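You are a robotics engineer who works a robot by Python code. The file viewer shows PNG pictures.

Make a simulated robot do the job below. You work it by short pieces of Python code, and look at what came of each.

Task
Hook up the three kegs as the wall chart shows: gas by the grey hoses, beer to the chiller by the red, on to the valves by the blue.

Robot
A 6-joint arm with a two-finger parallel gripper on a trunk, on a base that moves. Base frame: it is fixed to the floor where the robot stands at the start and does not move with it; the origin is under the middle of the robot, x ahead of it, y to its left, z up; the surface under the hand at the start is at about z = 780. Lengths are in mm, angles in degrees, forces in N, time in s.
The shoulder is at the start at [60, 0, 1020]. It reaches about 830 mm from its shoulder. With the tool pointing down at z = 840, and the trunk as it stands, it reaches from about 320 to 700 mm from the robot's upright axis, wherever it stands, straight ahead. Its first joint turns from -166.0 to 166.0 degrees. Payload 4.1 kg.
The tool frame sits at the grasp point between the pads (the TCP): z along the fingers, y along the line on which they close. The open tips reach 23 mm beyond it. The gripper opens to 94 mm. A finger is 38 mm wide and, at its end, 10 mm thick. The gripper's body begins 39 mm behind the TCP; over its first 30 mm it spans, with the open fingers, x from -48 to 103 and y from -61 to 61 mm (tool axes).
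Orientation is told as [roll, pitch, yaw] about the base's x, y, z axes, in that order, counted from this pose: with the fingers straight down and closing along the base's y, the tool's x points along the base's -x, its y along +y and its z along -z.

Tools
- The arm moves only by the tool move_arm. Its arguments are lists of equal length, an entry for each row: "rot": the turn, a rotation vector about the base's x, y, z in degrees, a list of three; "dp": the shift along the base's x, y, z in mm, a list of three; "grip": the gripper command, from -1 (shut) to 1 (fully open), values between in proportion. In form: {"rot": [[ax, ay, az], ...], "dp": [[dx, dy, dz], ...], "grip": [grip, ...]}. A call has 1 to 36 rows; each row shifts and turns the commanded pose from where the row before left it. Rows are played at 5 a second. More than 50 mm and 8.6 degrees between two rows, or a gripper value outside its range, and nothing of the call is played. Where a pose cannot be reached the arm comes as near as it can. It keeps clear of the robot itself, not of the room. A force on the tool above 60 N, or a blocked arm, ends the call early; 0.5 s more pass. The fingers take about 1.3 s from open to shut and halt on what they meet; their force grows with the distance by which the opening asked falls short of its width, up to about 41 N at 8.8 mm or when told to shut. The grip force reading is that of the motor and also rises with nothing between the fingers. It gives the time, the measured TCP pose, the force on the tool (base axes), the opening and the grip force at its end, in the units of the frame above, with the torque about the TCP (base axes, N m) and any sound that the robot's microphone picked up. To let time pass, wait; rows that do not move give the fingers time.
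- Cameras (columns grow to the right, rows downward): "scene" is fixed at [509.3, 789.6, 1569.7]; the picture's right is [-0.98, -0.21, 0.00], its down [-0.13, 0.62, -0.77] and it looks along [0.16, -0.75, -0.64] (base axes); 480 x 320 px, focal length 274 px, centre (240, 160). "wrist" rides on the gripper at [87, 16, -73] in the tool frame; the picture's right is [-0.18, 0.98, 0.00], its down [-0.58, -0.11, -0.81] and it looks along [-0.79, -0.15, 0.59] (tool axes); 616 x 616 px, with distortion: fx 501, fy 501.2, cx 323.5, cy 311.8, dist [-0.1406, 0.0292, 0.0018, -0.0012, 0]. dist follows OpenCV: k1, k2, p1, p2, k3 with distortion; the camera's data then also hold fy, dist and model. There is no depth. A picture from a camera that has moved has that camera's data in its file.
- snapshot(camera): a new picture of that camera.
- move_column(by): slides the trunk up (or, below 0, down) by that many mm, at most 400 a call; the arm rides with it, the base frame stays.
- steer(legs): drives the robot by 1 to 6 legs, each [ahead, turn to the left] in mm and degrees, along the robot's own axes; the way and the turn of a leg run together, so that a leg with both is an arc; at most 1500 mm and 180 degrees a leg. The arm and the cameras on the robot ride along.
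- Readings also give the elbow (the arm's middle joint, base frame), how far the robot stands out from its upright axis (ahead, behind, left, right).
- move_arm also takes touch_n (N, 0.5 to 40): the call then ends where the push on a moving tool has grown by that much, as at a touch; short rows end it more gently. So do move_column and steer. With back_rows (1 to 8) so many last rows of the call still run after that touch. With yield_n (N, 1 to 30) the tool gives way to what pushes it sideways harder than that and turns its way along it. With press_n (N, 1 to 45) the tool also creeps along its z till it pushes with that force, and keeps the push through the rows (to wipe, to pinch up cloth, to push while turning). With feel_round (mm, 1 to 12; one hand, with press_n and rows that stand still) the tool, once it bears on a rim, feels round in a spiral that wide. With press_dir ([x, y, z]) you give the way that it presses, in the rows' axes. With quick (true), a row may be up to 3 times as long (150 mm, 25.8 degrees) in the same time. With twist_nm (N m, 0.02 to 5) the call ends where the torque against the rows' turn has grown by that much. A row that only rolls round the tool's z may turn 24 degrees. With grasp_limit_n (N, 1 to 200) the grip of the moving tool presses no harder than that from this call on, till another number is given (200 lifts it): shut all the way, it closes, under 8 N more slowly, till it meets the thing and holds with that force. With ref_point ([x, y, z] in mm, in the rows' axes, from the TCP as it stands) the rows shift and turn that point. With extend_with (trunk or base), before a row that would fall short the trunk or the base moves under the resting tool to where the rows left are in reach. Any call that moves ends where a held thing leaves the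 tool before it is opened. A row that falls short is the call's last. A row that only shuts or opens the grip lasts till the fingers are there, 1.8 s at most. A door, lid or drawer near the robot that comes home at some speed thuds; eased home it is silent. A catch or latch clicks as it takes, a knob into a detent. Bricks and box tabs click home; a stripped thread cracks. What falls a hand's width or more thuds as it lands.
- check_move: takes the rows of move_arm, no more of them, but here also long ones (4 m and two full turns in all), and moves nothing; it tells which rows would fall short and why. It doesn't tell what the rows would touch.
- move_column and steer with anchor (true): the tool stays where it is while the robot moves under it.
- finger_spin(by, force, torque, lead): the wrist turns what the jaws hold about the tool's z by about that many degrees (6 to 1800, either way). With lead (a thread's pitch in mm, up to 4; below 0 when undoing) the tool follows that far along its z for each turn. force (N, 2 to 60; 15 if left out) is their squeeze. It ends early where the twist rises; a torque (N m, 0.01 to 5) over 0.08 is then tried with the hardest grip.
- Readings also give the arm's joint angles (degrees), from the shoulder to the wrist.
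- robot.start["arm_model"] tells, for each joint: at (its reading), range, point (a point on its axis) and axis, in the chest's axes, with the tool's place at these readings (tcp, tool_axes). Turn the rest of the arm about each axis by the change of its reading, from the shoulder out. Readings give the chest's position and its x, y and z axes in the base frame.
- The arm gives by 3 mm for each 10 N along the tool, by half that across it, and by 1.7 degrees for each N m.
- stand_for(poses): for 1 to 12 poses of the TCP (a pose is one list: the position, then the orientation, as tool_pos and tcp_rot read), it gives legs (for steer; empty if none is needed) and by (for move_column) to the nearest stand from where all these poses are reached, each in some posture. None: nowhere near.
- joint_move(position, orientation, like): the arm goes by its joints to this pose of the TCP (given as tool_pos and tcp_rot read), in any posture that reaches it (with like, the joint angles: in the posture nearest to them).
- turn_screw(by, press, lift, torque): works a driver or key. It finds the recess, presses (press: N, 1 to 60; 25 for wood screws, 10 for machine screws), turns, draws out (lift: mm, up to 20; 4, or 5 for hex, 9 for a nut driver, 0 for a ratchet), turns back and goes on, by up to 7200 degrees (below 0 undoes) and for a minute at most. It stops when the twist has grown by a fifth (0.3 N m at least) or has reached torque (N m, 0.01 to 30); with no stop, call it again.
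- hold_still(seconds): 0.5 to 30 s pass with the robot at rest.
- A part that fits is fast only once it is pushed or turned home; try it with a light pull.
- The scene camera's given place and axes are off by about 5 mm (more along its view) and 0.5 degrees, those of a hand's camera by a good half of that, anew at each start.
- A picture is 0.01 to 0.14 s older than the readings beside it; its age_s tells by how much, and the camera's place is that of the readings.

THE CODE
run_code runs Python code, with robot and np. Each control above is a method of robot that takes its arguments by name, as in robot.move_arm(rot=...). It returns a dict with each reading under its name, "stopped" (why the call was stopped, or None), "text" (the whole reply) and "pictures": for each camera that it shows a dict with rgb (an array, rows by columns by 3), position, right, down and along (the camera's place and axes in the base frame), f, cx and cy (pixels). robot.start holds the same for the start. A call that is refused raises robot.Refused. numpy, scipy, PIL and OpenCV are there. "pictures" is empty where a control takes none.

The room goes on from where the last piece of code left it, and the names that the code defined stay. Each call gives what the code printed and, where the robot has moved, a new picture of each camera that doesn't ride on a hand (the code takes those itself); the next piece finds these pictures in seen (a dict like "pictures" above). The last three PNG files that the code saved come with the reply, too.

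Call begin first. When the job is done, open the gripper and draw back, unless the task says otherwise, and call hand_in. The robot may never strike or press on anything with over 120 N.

Request:
begin()

```text
The code runs in /workdir/runs/start0.
time: 0.0
tool_pos: [395.6, -85.2, 1142.9]
tcp_rot: [0.0, 0.0, 0.0]
wrist_force: [0.1, 0.3, -0.2]
wrist_torque: [0.01, -0.01, 0.0]
gripper_width: 94.3
gripper_force: 0.1
joint angles: [14.3, -5.1, 0.0, 103.7, 0.0, 81.5, -14.3]
elbow: [68.0, -1.5, 1337.2]
trunk travel left (down, up): [-450.0, 140.0]
robot x, y, heading: [1.8, -0.1, 0.1]
stands out: [444.0, 255.0, 274.0, 268.0]
chest position: [-0.4, -0.3, 1020.8]
chest axes: [[1.0, 0.0, 0.0], [0.0, 1.0, 0.0], [0.0, 0.0, 1.0]]
at 0 s; pictures: scene
```

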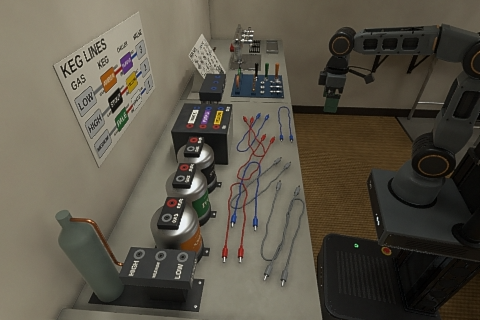

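```python
from PIL import Image
import json
def show(d):
    for k,v in d.items():
        if k=='pictures':
            for c,p in v.items(): print(c,{a:(b if a!='rgb' else b.shape) for a,b in p.items()})
        else: print(k,v)
show(robot.start)
r=robot.snapshot(camera='wrist'); show(r)
Image.fromarray(r['pictures']['wrist']['rgb']).save('w.png')
r=robot.snapshot(camera='scene')
Image.fromarray(r['pictures']['scene']['rgb']).resize((1440,960),Image.LANCZOS).save('s.png')
```

```text
stopped None
text time: 0.0
tool_pos: [395.6, -85.2, 1142.9]
tcp_rot: [0.0, 0.0, 0.0]
wrist_force: [0.1, 0.3, -0.2]
wrist_torque: [0.01, -0.01, 0.0]
gripper_width: 94.3
gripper_force: 0.1
joint angles: [14.3, -5.1, 0.0, 103.7, 0.0, 81.5, -14.3]
elbow: [68.0, -1.5, 1337.2]
trunk travel left (down, up): [-450.0, 140.0]
robot x, y, heading: [1.8, -0.1, 0.1]
stands out: [444.0, 255.0, 274.0, 268.0]
chest position: [-0.4, -0.3, 1020.8]
chest axes: [[1.0, 0.0, 0.0], [0.0, 1.0, 0.0], [0.0, 0.0, 1.0]]
time 0.0
tool_pos [395.6, -85.2, 1142.9]
tcp_rot [0.0, 0.0, 0.0]
wrist_force [0.1, 0.3, -0.2]
wrist_torque [0.01, -0.01, 0.0]
gripper_width 94.3
gripper_force 0.1
joint angles [14.3, -5.1, 0.0, 103.7, 0.0, 81.5, -14.3]
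elbow [68.0, -1.5, 1337.2]
trunk travel left (down, up) [-450.0, 140.0]
robot x, y, heading [1.8, -0.1, 0.1]
stands out [444.0, 255.0, 274.0, 268.0]
chest position [-0.4, -0.3, 1020.8]
chest axes [[1.0, 0.0, 0.0], [0.0, 1.0, 0.0], [0.0, 0.0, 1.0]]
scene {'position': array([ 509.3,  789.6, 1569.7]), 'right': array([-0.9782, -0.2075,  0.    ]), 'down': array([-0.1326,  0.625 , -0.7693]), 'along': array([ 0.1597, -0.7526, -0.6389]), 'f': 273.7, 'cx': 240.0, 'cy': 160.0, 'age_s': 0.104, 'rgb': (320, 480, 3)}
wrist {'position': array([ 308.3,  -70. , 1214.1]), 'right': array([ 0.1831,  0.9831, -0.0012]), 'down': array([ 0.5824, -0.1075,  0.8057]), 'along': array([ 0.792 , -0.1483, -0.5922]), 'f': 501.0, 'cx': 323.5, 'cy': 311.8, 'fy': 501.2, 'dist': array([-0.1406,  0.0292,  0.0018, -0.0012,  0.    ]), 'model': 'radial', 'age_s': 0.095, 'rgb': (616, 616, 3)}
arm_model {'at': [14.28, -5.13, 0.0, 103.66, 0.0, 81.47, -14.28], 'range': [[-164.0, 164.0], [-84.0, 118.0], [0.0, 0.0], [2.0, 147.0], [-164.0, 164.0], [-115.0, 115.0], [-172.0, 172.0]], 'point': [[60.0, 0.0, -160.8], [60.0, 0.0, 0.1], [51.9, 2.0, 93.3], [68.0, -2.1, 314.2], [176.5, -29.7, 334.1], [396.0, -85.6, 300.1], [396.0, -85.6, 230.1]], 'axis': [[0.0, 0.0, -1.0], [0.2467, 0.9691, 0.0], [0.0, 0.0, 0.0], [0.2467, 0.9691, 0.0], [0.9584, -0.244, -0.1484], [0.2467, 0.9691, 0.0], [-0.0002, 0.0, -1.0]], 'slides': [False, False, False, False, False, False, False], 'tcp': [396.0, -85.6, 123.1], 'tool_axes': [[-1.0, 0.0001, 0.0002], [0.0001, 1.0, 0.0], [-0.0002, 0.0, -1.0]]}
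stopped None
text taken
taken 
wrist {'position': array([ 308.3,  -70. , 1214.1]), 'right': array([ 0.1831,  0.9831, -0.0012]), 'down': array([ 0.5824, -0.1075,  0.8057]), 'along': array([ 0.792 , -0.1483, -0.5922]), 'f': 501.0, 'cx': 323.5, 'cy': 311.8, 'fy': 501.2, 'dist': array([-0.1406,  0.0292,  0.0018, -0.0012,  0.    ]), 'model': 'radial', 'age_s': 0.095, 'rgb': (616, 616, 3)}
at 0 s; pictures: w.png, s.png
```

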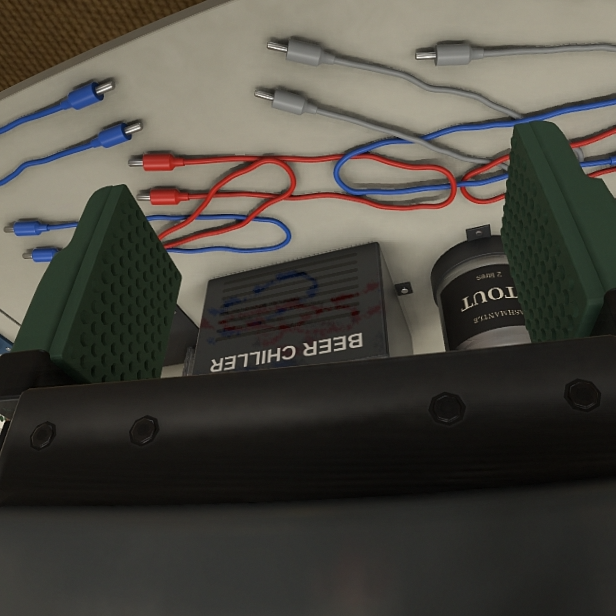

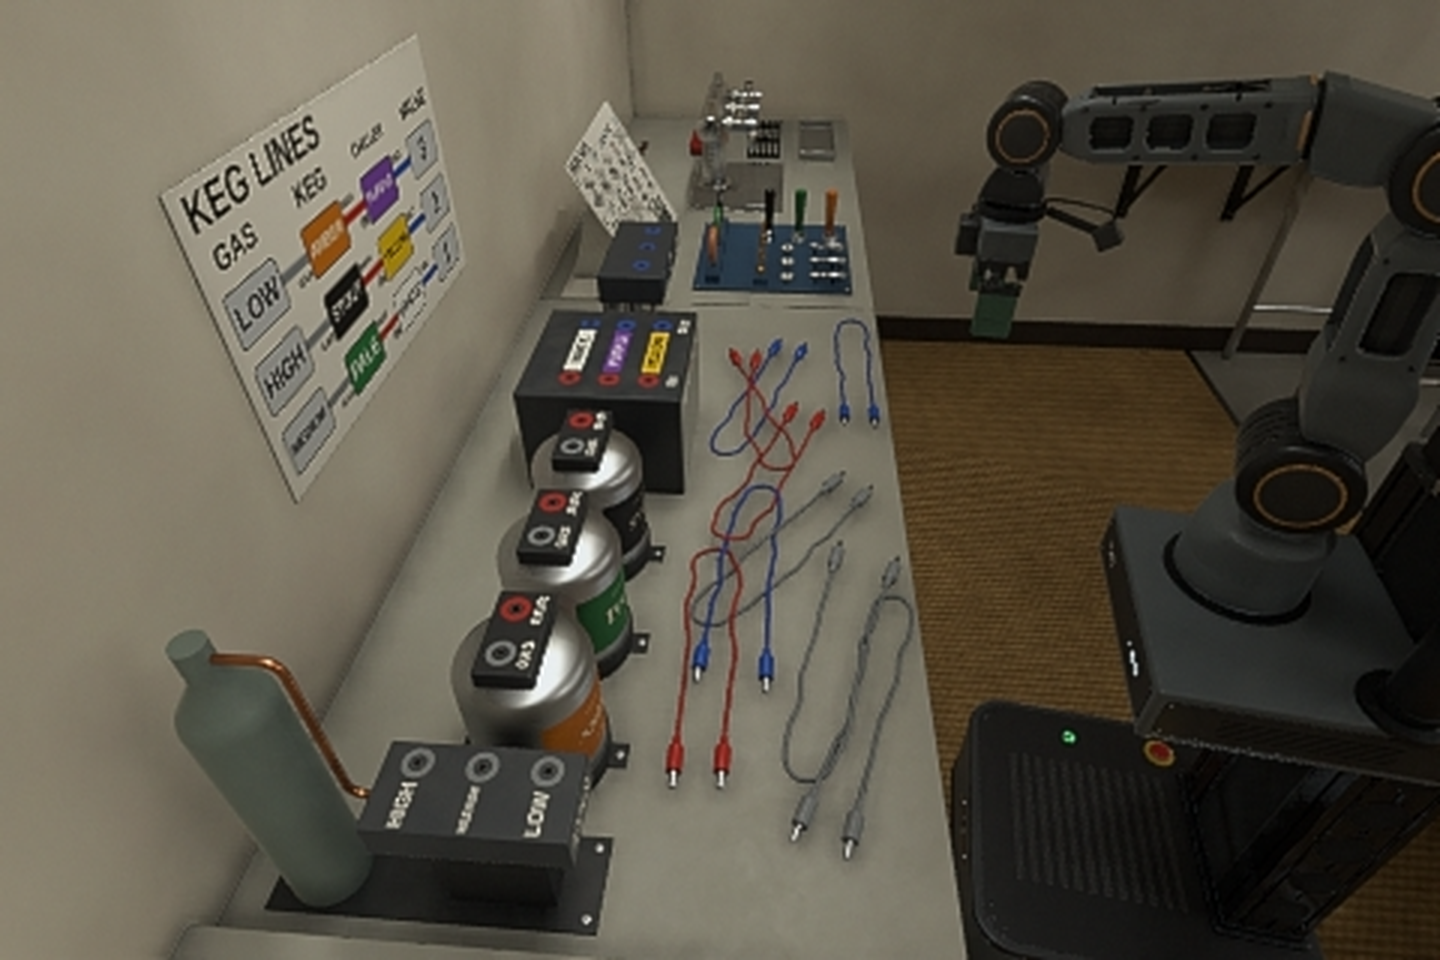

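```python
import cv2, pickle
from scipy.spatial.transform import Rotation as Rot
np.set_printoptions(precision=1,suppress=True,linewidth=160)
R0=np.diag([-1.,1,-1])
def rpy2R(a): return Rot.from_euler('xyz',a,degrees=True).as_matrix()@R0
def R2rpy(R): return Rot.from_matrix(R@R0.T).as_euler('xyz',degrees=True)
def camM(p): return np.array([p['right'],p['down'],p['along']])
def Kd(p):
    return np.array([[p['f'],0,p['cx']],[0,p.get('fy',p['f']),p['cy']],[0,0,1.]]), np.array(p.get('dist',np.zeros(5)),float)
def ray(p,uv):
    K,D=Kd(p)
    n=cv2.undistortPointsIter(np.array(uv,float).reshape(-1,1,2),K,D,None,None,(3,50,1e-9)).reshape(-1,2)
    d=np.c_[n,np.ones(len(n))]@camM(p)
    d/=np.linalg.norm(d,axis=1)[:,None]
    return d[0] if np.ndim(uv)==1 else d
def onz(p,uv,z):
    d=ray(p,uv); o=np.array(p['position'])
    t=(z-o[2])/d[...,2]
    return o+d*np.asarray(t)[...,None]
def proj(p,X):
    K,D=Kd(p); X=np.array(X,float)
    c=(X.reshape(-1,3)-p['position'])@camM(p).T
    uv=cv2.projectPoints(c,np.zeros(3),np.zeros(3),K,D)[0].reshape(-1,2)
    return uv[0] if X.ndim==1 else uv
def tri(obs):
    A=np.zeros((3,3));b=np.zeros(3)
    for p,uv in obs:
        d=ray(p,uv);M=np.eye(3)-np.outer(d,d);A+=M;b+=M@p['position']
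    X=np.linalg.solve(A,b)
    return X,[np.round(proj(p,X)-uv,1) for p,uv in obs]
S0=r['pictures']['scene']; W0=robot.start['pictures']['wrist']
for n,uv,z in [('edge1',(965,950),780),('edge2',(880,320),780),('wall1',(220,925),780),('wall2',(545,298),780),('keg foot A',(620,755),780),('keg foot P',(642,643),780),('keg foot S',(657,553),780),('chiller front',(683,492),780),('grey',(850,850),788),('blue',(875,415),788),('reg foot',(597,933),780),('valve',(650,250),900),('tray',(850,292),780)]:
    print(n,onz(S0,np.array(uv)/3-.33,z))
print(tri([(S0,np.array((657,553))/3-.33),(W0,(481,233))]))
print(tri([(S0,np.array((836,553))/3-.33),(W0,(455,53))]))
print(tri([(S0,np.array((845,412))/3-.33),(W0,(112,135))]))
```

```text
edge1 [357.9 454.7 780. ]
edge2 [ 503.3 -691.4  780. ]
wall1 [1022.  574.  780.]
wall2 [1183.2 -642.   780. ]
keg foot A [717.2 332.4 780. ]
keg foot P [736.7 181.  780. ]
keg foot S [760.1  27.6 780. ]
chiller front [ 756.4 -104.   780. ]
grey [466.8 389.2 788. ]
blue [ 491.5 -350.6  788. ]
reg foot [683.5 509.2 780. ]
valve [ 955.6 -653.7  900. ]
tray [ 571.8 -799.   780. ]
(array([755.8,  38. , 789.3]), [array([0.2, 0.3]), array([-0.4,  1.2])])
(array([519.6,   2.2, 803.1]), [array([0.4, 0.3]), array([-0.6,  2.4])])
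(array([ 538.5, -320.9,  805.3]), [array([0.2, 0.4]), array([-0.5,  2.3])])
at 0 s; pictures: none, as the robot has not moved
```

```python
class St: pass
st=St(); st.last=robot.start; st.grip=1.0
st.p=np.array(robot.start['tool_pos'],float); st.R=rpy2R(robot.start['tcp_rot'])
PICS={}
def upd(r,verbose=True):
    st.last=r
    if verbose: brief(r)
    return r
def brief(r):
    print('t',r['time'],'pos',r['tool_pos'],'rot',r['tcp_rot'],'F',r['wrist_force'],'T',r['wrist_torque'],'w',r['gripper_width'],'gf',r['gripper_force'],'q',np.round(r['joint angles']).tolist(),'STOP:' if r['stopped'] else '',r['stopped'] or '')
    known=('time','tool_pos','tcp_rot','wrist_','gripper_','joint angles','elbow','trunk travel','robot x','stands out','chest ')
    for l in r['text'].split('\n'):
        if l.strip() and not l.startswith(known): print('   >>',l)
def cur(): return np.array(st.last['tool_pos'],float), rpy2R(st.last['tcp_rot'])
def rows_to(p0,Ra,p1,Rb,step=40,astep=7,nmin=1):
    rv=Rot.from_matrix(Rb@Ra.T).as_rotvec(degrees=True); dp=np.array(p1,float)-p0
    n=int(max(nmin,np.ceil(np.linalg.norm(dp)/step),np.ceil(np.linalg.norm(rv)/astep)))
    return [list(rv/n)]*n,[list(dp/n)]*n
def play(rot,dp,grip=None,verbose=True,**kw):
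    if grip is not None: st.grip=grip
    r=None
    for i in range(0,len(rot),36):
        a=[[float(x) for x in v] for v in rot[i:i+36]]; b=[[float(x) for x in v] for v in dp[i:i+36]]
        r=robot.move_arm(rot=a,dp=b,grip=[float(st.grip)]*len(a),**kw); upd(r,False)
        if r['stopped']: break
    if verbose or r['stopped']: brief(r)
    return r
def goto(p=None,R=None,grip=None,step=40,astep=7,verbose=True,**kw):
    p0,Ra=cur()
    rot,dp=rows_to(p0,Ra,p0 if p is None else p,Ra if R is None else R,step,astep)
    return play(rot,dp,grip,verbose,**kw)
def snap(name,save=True,rot180=False,scale=1):
    p=robot.snapshot(camera='wrist')['pictures']['wrist']; p['tool']=cur(); PICS[name]=p
    if save:
        im=Image.fromarray(p['rgb'])
        if scale!=1: im=im.resize((int(616*scale),)*2,Image.LANCZOS)
        if rot180: im=im.rotate(180)
        im.save(name+'.png')
    return p
def scene(name='s',box=None,k=3):
    p=robot.snapshot(camera='scene')['pictures']['scene']; PICS[name]=p
    im=Image.fromarray(p['rgb'])
    if box: im=im.crop(box)
    im.resize((im.width*k,im.height*k),Image.LANCZOS).save(name+'.png'); return p
r=goto([520,60,1300],rpy2R([0,-55,20]))
print(r['text'], r['pictures'].keys())
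snap('chart',rot180=True,scale=1.5)
```

```text
t 2.3 pos [520.8, 60.1, 1300.8] rot [0.1, -54.9, 20.0] F [-0.6, -0.5, 1.2] T [0.03, -0.03, 0.0] w 94.3 gf 0.0 q [-2.0, -8.0, 0.0, 92.0, 21.0, 44.0, -26.0]  
   >> joints allow a turn about the tool's z of: [200.0, -140.0]
time: 2.3
tool_pos: [520.8, 60.1, 1300.8]
tcp_rot: [0.1, -54.9, 20.0]
wrist_force: [-0.6, -0.5, 1.2]
wrist_torque: [0.03, -0.03, 0.0]
gripper_width: 94.3
gripper_force: 0.0
joint angles: [-1.9, -7.8, 0.0, 92.2, 21.3, 44.0, -26.2]
elbow: [54.3, 0.1, 1335.0]
joints allow a turn about the tool's z of: [200.0, -140.0]
trunk travel left (down, up): [-450.0, 140.0]
robot x, y, heading: [1.8, -0.1, 0.1]
stands out: [568.0, 255.0, 274.0, 268.0]
chest position: [-0.5, -0.4, 1020.8]
chest axes: [[1.0, 0.0, 0.0001], [0.0, 1.0, 0.0001], [-0.0001, -0.0001, 1.0]] dict_keys([])
at 2 s; pictures: scene, chart.png
```

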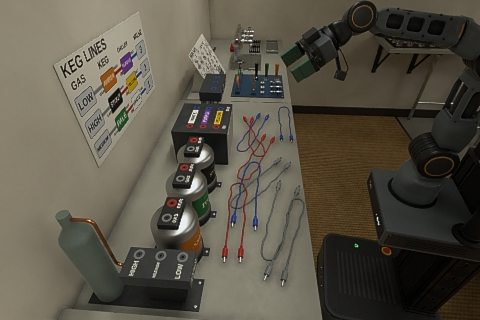

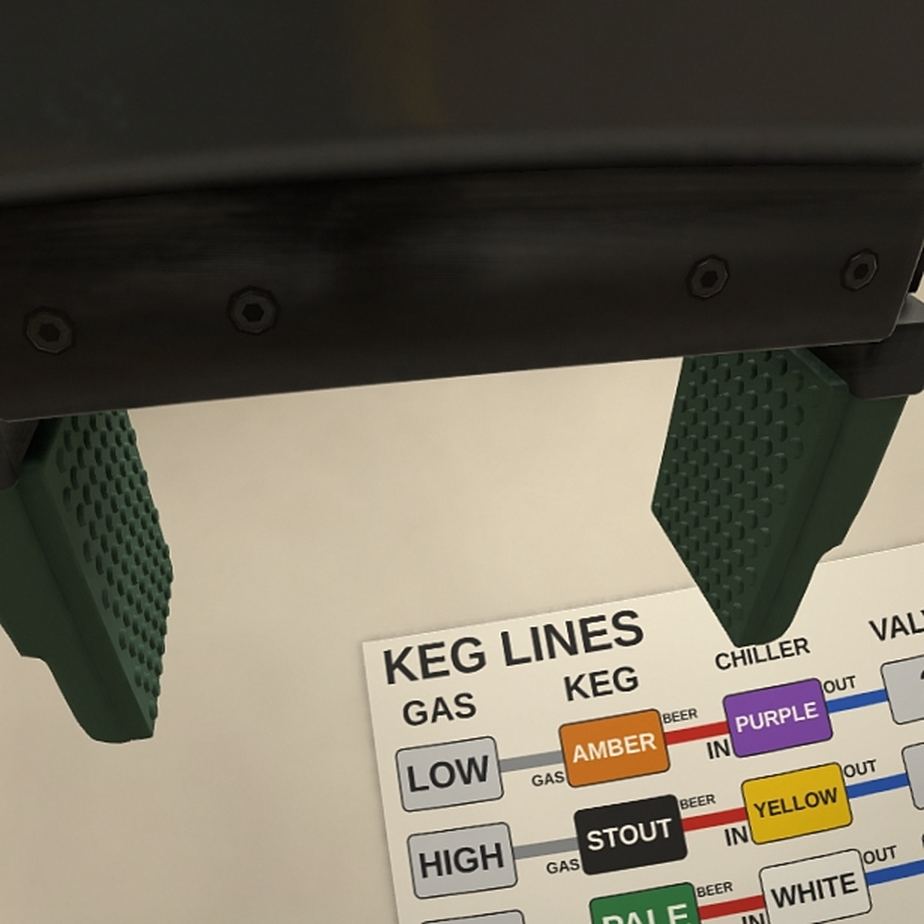

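```python
r=goto([520,60,1300],rpy2R([0,-32,12]))
snap('chart2',rot180=True,scale=1.5)
r=goto([620,200,1300],rpy2R([0,5,15]))
snap('v1',rot180=True,scale=1.5)
r=goto([620,-200,1300],rpy2R([0,5,5]))
snap('v2',rot180=True,scale=1.5)
```

```text
t 3.6 pos [519.2, 59.1, 1299.8] rot [-0.3, -31.9, 12.0] F [-1.1, 0.5, -0.2] T [0.01, -0.01, 0.01] w 94.3 gf 0.1 q [-6.0, 3.0, 0.0, 72.0, 3.0, 73.0, -5.0]  
   >> joints allow a turn about the tool's z of: [170.0, -160.0]
t 4.7 pos [564.4, 126.0, 1298.7] rot [-0.4, -15.3, 13.6] F [0.1, -0.3, -0.1] T [0.0, -0.03, 0.0] w 94.3 gf 0.0 q [-14.0, 37.0, 0.0, 18.0, -1.0, 110.0, 0.0]  
   >> out of reach, approached as far as the arm can: row 3 (row 3: the arm is stretched; short by 8.0 mm and 2.0 degrees)
   >> joints allow a turn about the tool's z of: [170.0, -170.0]
t 5.5 pos [566.5, 98.4, 1295.3] rot [-0.1, -13.8, 12.9] F [-0.3, -0.2, 0.7] T [0.04, 0.05, 0.03] w 94.3 gf 0.0 q [-11.0, 40.0, 0.0, 12.0, 0.0, 114.0, -2.0]  
   >> out of reach, approached as far as the arm can: row 1 (row 1: joint 5 at its end (1 is at the shoulder); short by 13.0 mm and 1.0 degrees)
   >> joints allow a turn about the tool's z of: [170.0, -170.0]
at 6 s; pictures: scene, chart2.png, v1.png, v2.png
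```

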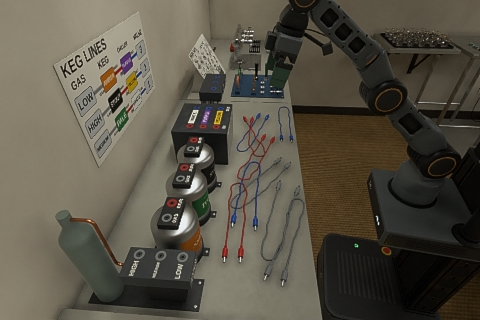

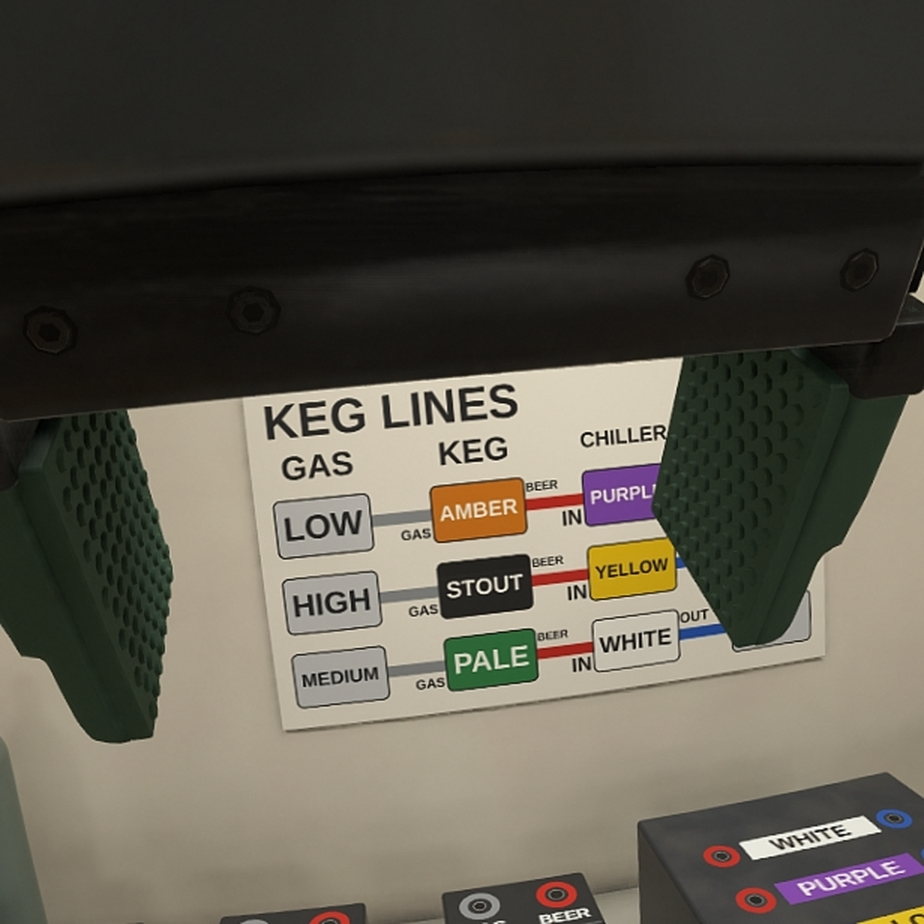

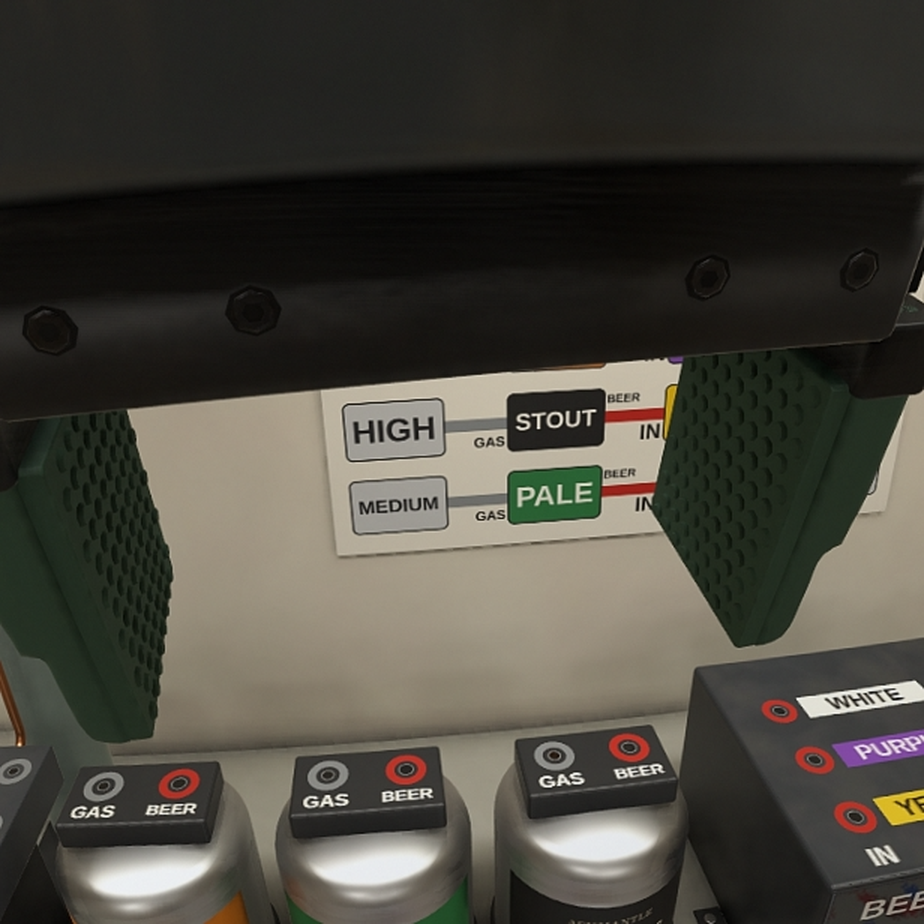

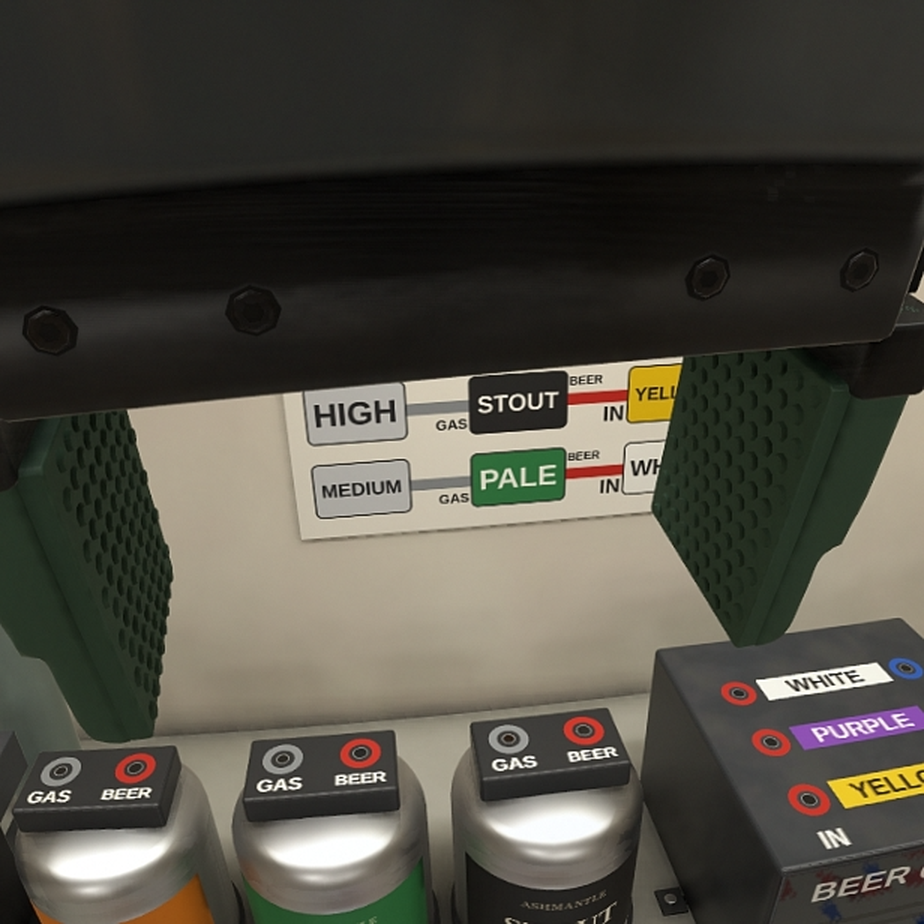

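```python
from scipy.optimize import least_squares
AM=robot.start['arm_model']; JI=[0,1,3,4,5,6]
JP=np.array(AM['point'])[JI]; JA=np.array(AM['axis'])[JI]; JA/=np.linalg.norm(JA,axis=1)[:,None]
JQ=np.array(AM['at'])[JI]; JR=np.array(AM['range'])[JI]
TCP0=np.array(AM['tcp']); TR0=np.array(AM['tool_axes']).T
def _rot(a,t):
    K=np.array([[0,-a[2],a[1]],[a[2],0,-a[0]],[-a[1],a[0],0]]); return np.eye(3)+np.sin(t)*K+(1-np.cos(t))*K@K
def fk(q,full=False):
    R=np.eye(3);t=np.zeros(3);pts=[]
    for i in range(6):
        pts.append(R@JP[i]+t)
        Ri=_rot(JA[i],np.radians(q[i]-JQ[i])); t=t+R@(JP[i]-Ri@JP[i]); R=R@Ri
    return (R@TCP0+t,R@TR0,pts) if full else (R@TCP0+t,R@TR0)
def chest(r=None):
    r=r or st.last; return np.array(r['chest position']),np.array(r['chest axes']).T
def q6(): return np.array(st.last['joint angles'])[JI]
def q7(q): return [float(x) for x in [q[0],q[1],0,q[2],q[3],q[4],q[5]]]
def ik_all(p,R,ch=None,margin=2):
    c,C=ch or chest(); p=C.T@(np.array(p,float)-c); R=C.T@R
    w=p-177*R[:,2]-np.array([60,0,0]); L1=np.linalg.norm(JP[2]-JP[1]);L2=np.linalg.norm(JP[4]-JP[2])
    D=np.linalg.norm(w); out=[]
    if D>L1+L2-1 or D<60: return out
    q1=-np.degrees(np.arctan2(w[1],w[0])); rr=np.hypot(w[0],w[1])
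    a=np.degrees(np.arctan2(rr,w[2])-np.arccos((L1*L1+D*D-L2*L2)/(2*L1*D)))
    e=180-np.degrees(np.arccos((L1*L1+L2*L2-D*D)/(2*L1*L2)))
    a0=np.degrees(np.arctan2(8.27,314.1)); e0=90+np.degrees(np.arctan2(14.1,338.5))-a0
    q2=JQ[1]+a-a0; q3=JQ[2]+e-e0
    Rz=fk([q1,q2,q3,0,0,0])[1]; M=Rz.T@R
    ang=Rot.from_matrix(M).as_euler('ZYZ',degrees=True)
    for s in ([ang[0],ang[1],ang[2]],[ang[0]+180,-ang[1],ang[2]+180]):
        q=np.array([q1,q2,q3]+[(x+180)%360-180 for x in s])
        if np.all(q>JR[:,0]+margin) and np.all(q<JR[:,1]-margin): out.append(q)
    return out
c,C=chest(); p_,R_=fk(q6()); print(C@p_+c,R2rpy(C@R_), q6(), ik_all(*cur(),margin=-3))
for q in ([10,20,60,30,50,-40],[-30,0,90,-100,-50,60]):
    p_,R_=fk(q); print(ik_all(C@p_+c,C@R_))
goto([520,60,1220],rpy2R([0,-30,5]))
upd(robot.move_column(by=130))
goto([600,-100,1300],rpy2R([0,-32,12]))
snap('chart3',rot180=True,scale=1.5)
goto([600,-330,1200],rpy2R([0,-5,0]))
snap('v3',rot180=True,scale=1.5)
```

```text
[ 567.2   98.8 1296.7] [ -0.1 -13.8  12.8] [-11.   40.2  12.4   0.3 113.6  -1.6] [array([-10.9,  36.1,  20.5,   0.4, 109.7,  -1.8])]
[array([ 10.,  20.,  60.,  30.,  50., -40.]), array([  10.,   20.,   60., -150.,  -50.,  140.])]
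[array([ -30.,   -0.,   90.,   80.,   50., -120.]), array([ -30.,   -0.,   90., -100.,  -50.,   60.])]
t 7.1 pos [522.0, 62.6, 1222.2] rot [0.4, -29.9, 4.7] F [0.3, -0.2, -0.2] T [0.0, 0.02, 0.0] w 94.3 gf 0.2 q [-8.0, 1.0, 0.0, 88.0, -2.0, 61.0, 4.0]  
   >> joints allow a turn about the tool's z of: [160.0, -170.0]
t 9.2 pos [520.2, 62.6, 1351.3] rot [0.3, -29.6, 4.8] F [0.7, 0.2, 0.6] T [-0.02, -0.03, 0.0] w 94.3 gf 0.0 q [-8.0, 1.0, 0.0, 88.0, -2.0, 62.0, 4.0]  
t 10.7 pos [599.1, -101.0, 1299.9] rot [0.0, -32.2, 12.2] F [-0.1, 0.5, 0.1] T [-0.01, 0.02, 0.01] w 94.3 gf 0.1 q [15.0, 17.0, 0.0, 77.0, 17.0, 58.0, -32.0]  
   >> joints allow a turn about the tool's z of: [200.0, -140.0]
t 12.6 pos [602.0, -318.6, 1201.6] rot [-0.2, -6.3, 0.4] F [0.5, -0.3, -0.1] T [0.02, 0.0, -0.03] w 94.3 gf 0.1 q [31.0, 63.0, 0.0, 12.0, 3.0, 100.0, -31.0]  
   >> out of reach, approached as far as the arm can: row 7 (row 7: the arm is stretched; short by 10.0 mm and 1.0 degrees)
   >> joints allow a turn about the tool's z of: [200.0, -140.0]
at 13 s; pictures: scene, chart3.png, v3.png
```

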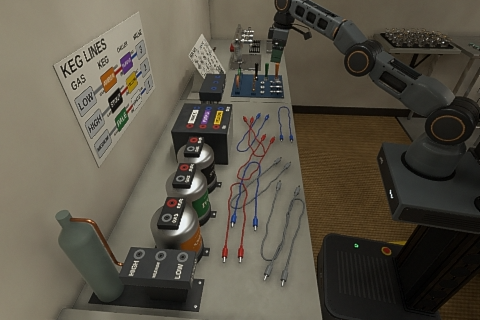

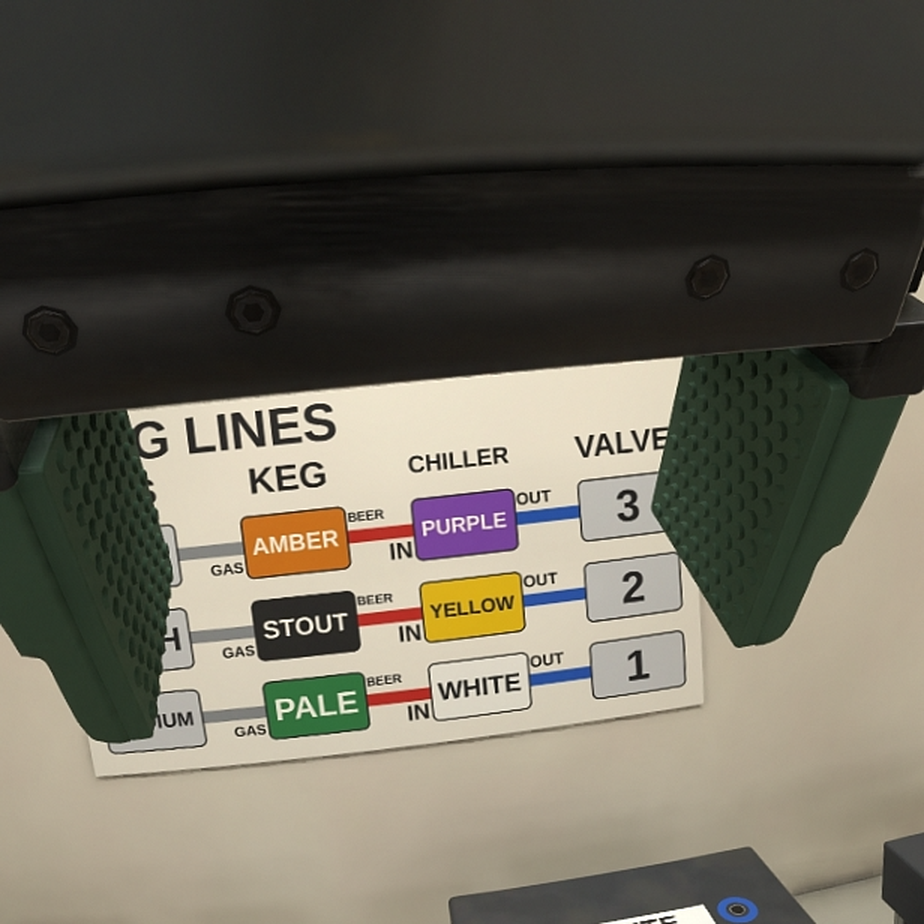

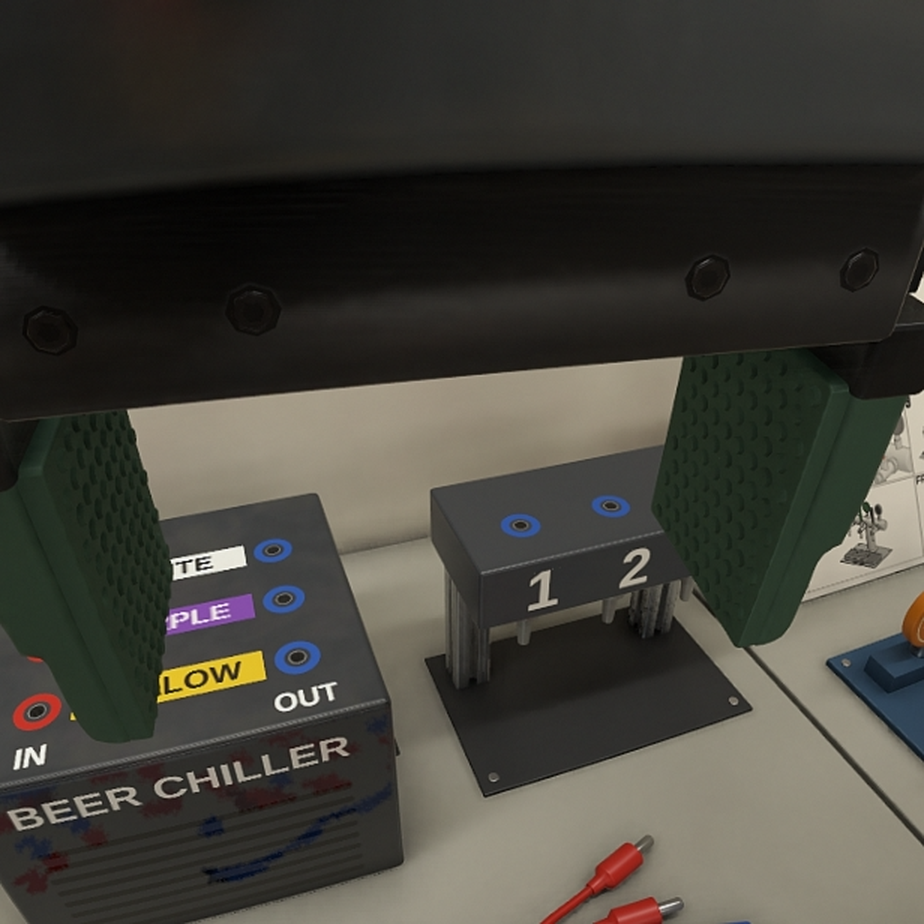

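```python
goto([500,-330,1150],rpy2R([0,20,12]))
snap('h1',rot180=True,scale=1.5)
goto([480,-100,1150],rpy2R([0,25,15]))
snap('h2',rot180=True,scale=1.5)
goto([470,120,1150],rpy2R([0,25,15]))
snap('h3',rot180=True,scale=1.5)
goto([440,320,1150],rpy2R([0,25,15]))
snap('h4',save=False)
```

```text
t 14.1 pos [497.2, -329.9, 1152.0] rot [-0.3, 20.2, 12.0] F [-0.1, -0.1, 0.5] T [-0.06, -0.03, 0.01] w 94.3 gf 0.1 q [32.0, 46.0, 0.0, 53.0, -14.0, 95.0, -44.0]  
   >> joints allow a turn about the tool's z of: [210.0, -120.0]
t 15.8 pos [481.0, -101.3, 1152.8] rot [0.3, 24.9, 14.9] F [0.0, 0.3, 0.3] T [0.03, 0.03, 0.03] w 94.3 gf 0.1 q [10.0, 27.0, 0.0, 86.0, -10.0, 90.0, -22.0]  
   >> joints allow a turn about the tool's z of: [190.0, -150.0]
t 17.4 pos [467.8, 119.8, 1148.8] rot [-0.2, 25.0, 15.2] F [-0.3, 0.7, -0.1] T [0.04, 0.02, -0.01] w 94.3 gf 0.0 q [-16.0, 28.0, 0.0, 86.0, 0.0, 92.0, 1.0]  
   >> joints allow a turn about the tool's z of: [170.0, -170.0]
t 19.1 pos [443.5, 317.1, 1150.2] rot [0.2, 25.0, 15.0] F [-0.5, -1.0, 0.2] T [-0.02, 0.02, 0.03] w 94.3 gf 0.2 q [-36.0, 41.0, 0.0, 64.0, 9.0, 98.0, 21.0]  
   >> joints allow a turn about the tool's z of: [150.0, -190.0]
at 19 s; pictures: scene, h1.png, h2.png, h3.png
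```

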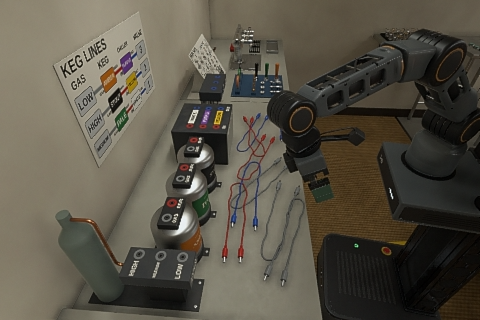

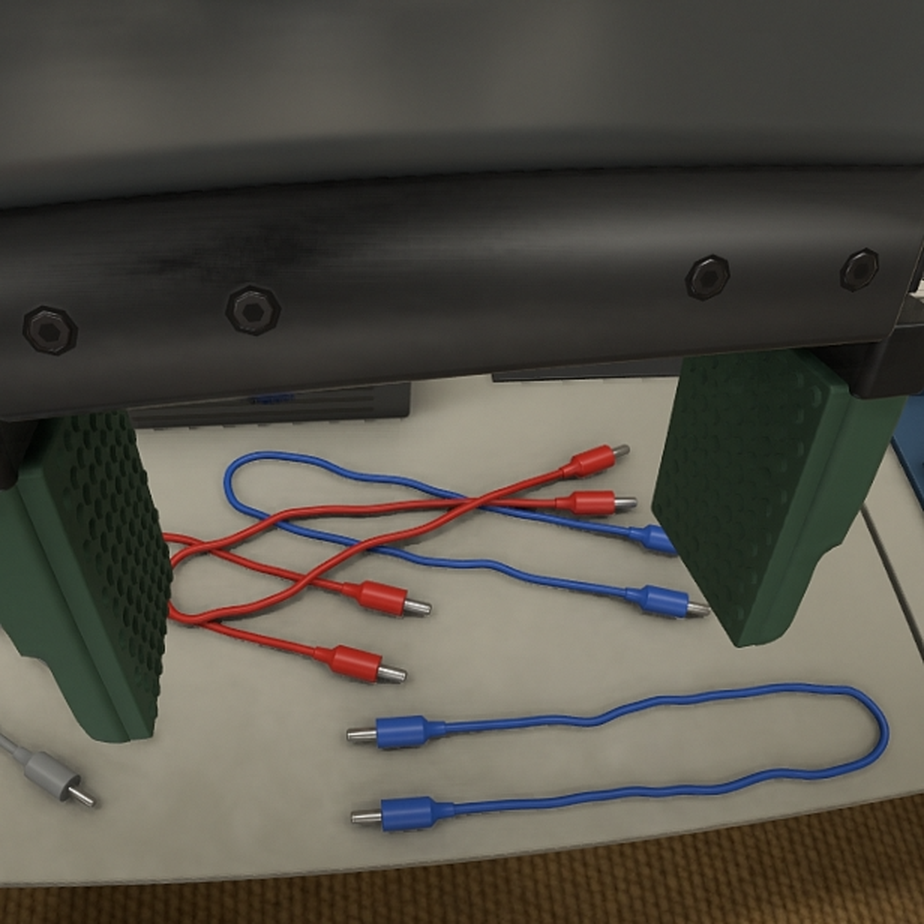

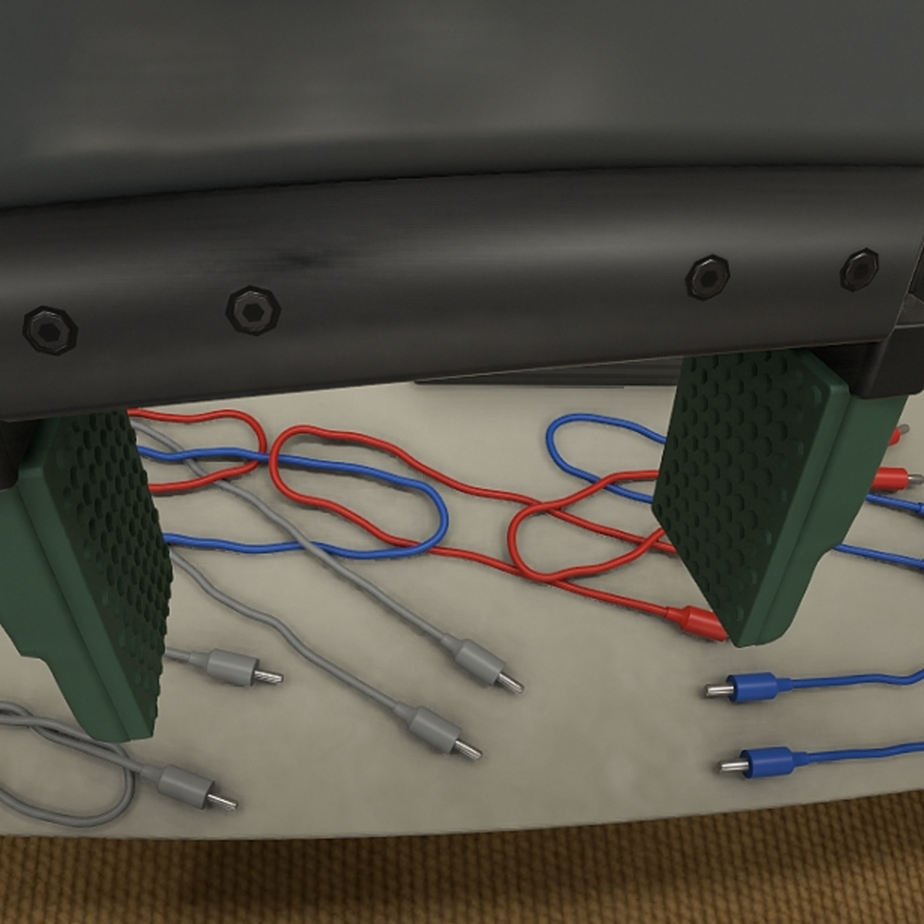

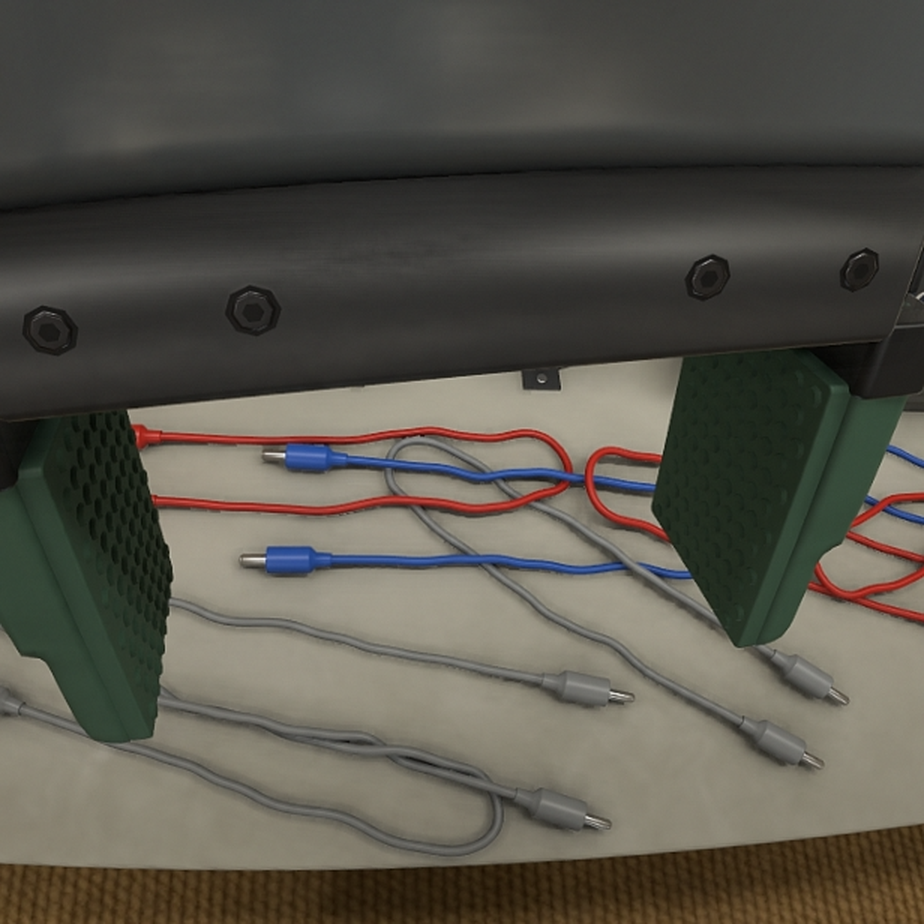

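```python
def U(u,v,s=1.5): # from rotated+scaled display coords to raw pixel
    return np.array([615-((u+.5)/s-.5),615-((v+.5)/s-.5)])
def disp(name,s=1.5):
    Image.fromarray(PICS[name]['rgb']).resize((int(616*s),)*2,Image.LANCZOS).rotate(180).save(name+'.png')
disp('h4')
P=PICS
print('blue tip',tri([(P['h1'],U(347,736)),(P['h2'],U(706,691))]))
print('grey tip',tri([(P['h1'],U(95,804)),(P['h2'],U(521,689)),(P['h3'],U(847,701))]))
print('grey tip',tri([(P['h2'],U(283,679)),(P['h3'],U(634,698))]))
print('foot',tri([(W0,(481,233)),(P['h3'],U(541,378))]))
print('white in',tri([(P['chart2'],U(721,856)),(P['v1'],U(779,711)),(P['v2'],U(738,692))]))
print('stout gas',tri([(P['chart2'],U(479,905)),(P['v1'],U(553,755)),(P['v2'],U(508,738))]))
print('white out',tri([(P['chart2'],U(894,818)),(P['chart3'],U(737,909)),(P['v2'],U(905,668)),(P['v3'],U(273,550))]))
goto([540,330,1180],rpy2R([0,-5,25]))
snap('v4',rot180=True,scale=1.5)
goto([600,170,1150],rpy2R([0,-5,25]))
snap('v5',rot180=True,scale=1.5)
```

```text
blue tip (array([ 543.6, -298. ,  784.9]), [array([0. , 0.5]), array([-0. , -0.5])])
grey tip (array([ 513.8, -165.1,  815.6]), [array([-5.6, 32.2]), array([  8.7, -16.1]), array([ -8.5, -13.2])])
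grey tip (array([524.5, -29.7, 785.2]), [array([ 0.1, -1. ]), array([-0. ,  0.9])])
foot (array([757.9,  38.8, 786.4]), [array([-0.3,  0.6]), array([ 0.4, -0.5])])
white in (array([ 925.1, -106.7,  945.8]), [array([-0. , -0.7]), array([-1.6,  1. ]), array([ 1.4, -0.4])])
stout gas (array([849. ,  77.2, 977.6]), [array([ 0.4, -1.2]), array([-2.1,  0.7]), array([1.6, 0.4])])
white out (array([ 946.2, -256.7,  945.9]), [array([-0.2, -0. ]), array([-1.2, -1.1]), array([0.8, 0.9]), array([0.5, 0.1])])
t 20.5 pos [539.3, 333.6, 1179.3] rot [0.0, -4.9, 25.0] F [-0.6, 0.0, -0.2] T [-0.01, -0.04, 0.02] w 94.3 gf 0.0 q [-35.0, 41.0, 0.0, 57.0, -1.0, 78.0, 10.0]  
   >> joints allow a turn about the tool's z of: [160.0, -180.0]
t 21.9 pos [600.5, 166.6, 1150.3] rot [0.1, -5.0, 25.0] F [0.1, 0.2, 0.2] T [-0.02, -0.01, -0.02] w 94.3 gf 0.0 q [-17.0, 37.0, 0.0, 68.0, 1.0, 70.0, -8.0]  
   >> joints allow a turn about the tool's z of: [180.0, -160.0]
at 22 s; pictures: scene, h4.png, v4.png, v5.png
```

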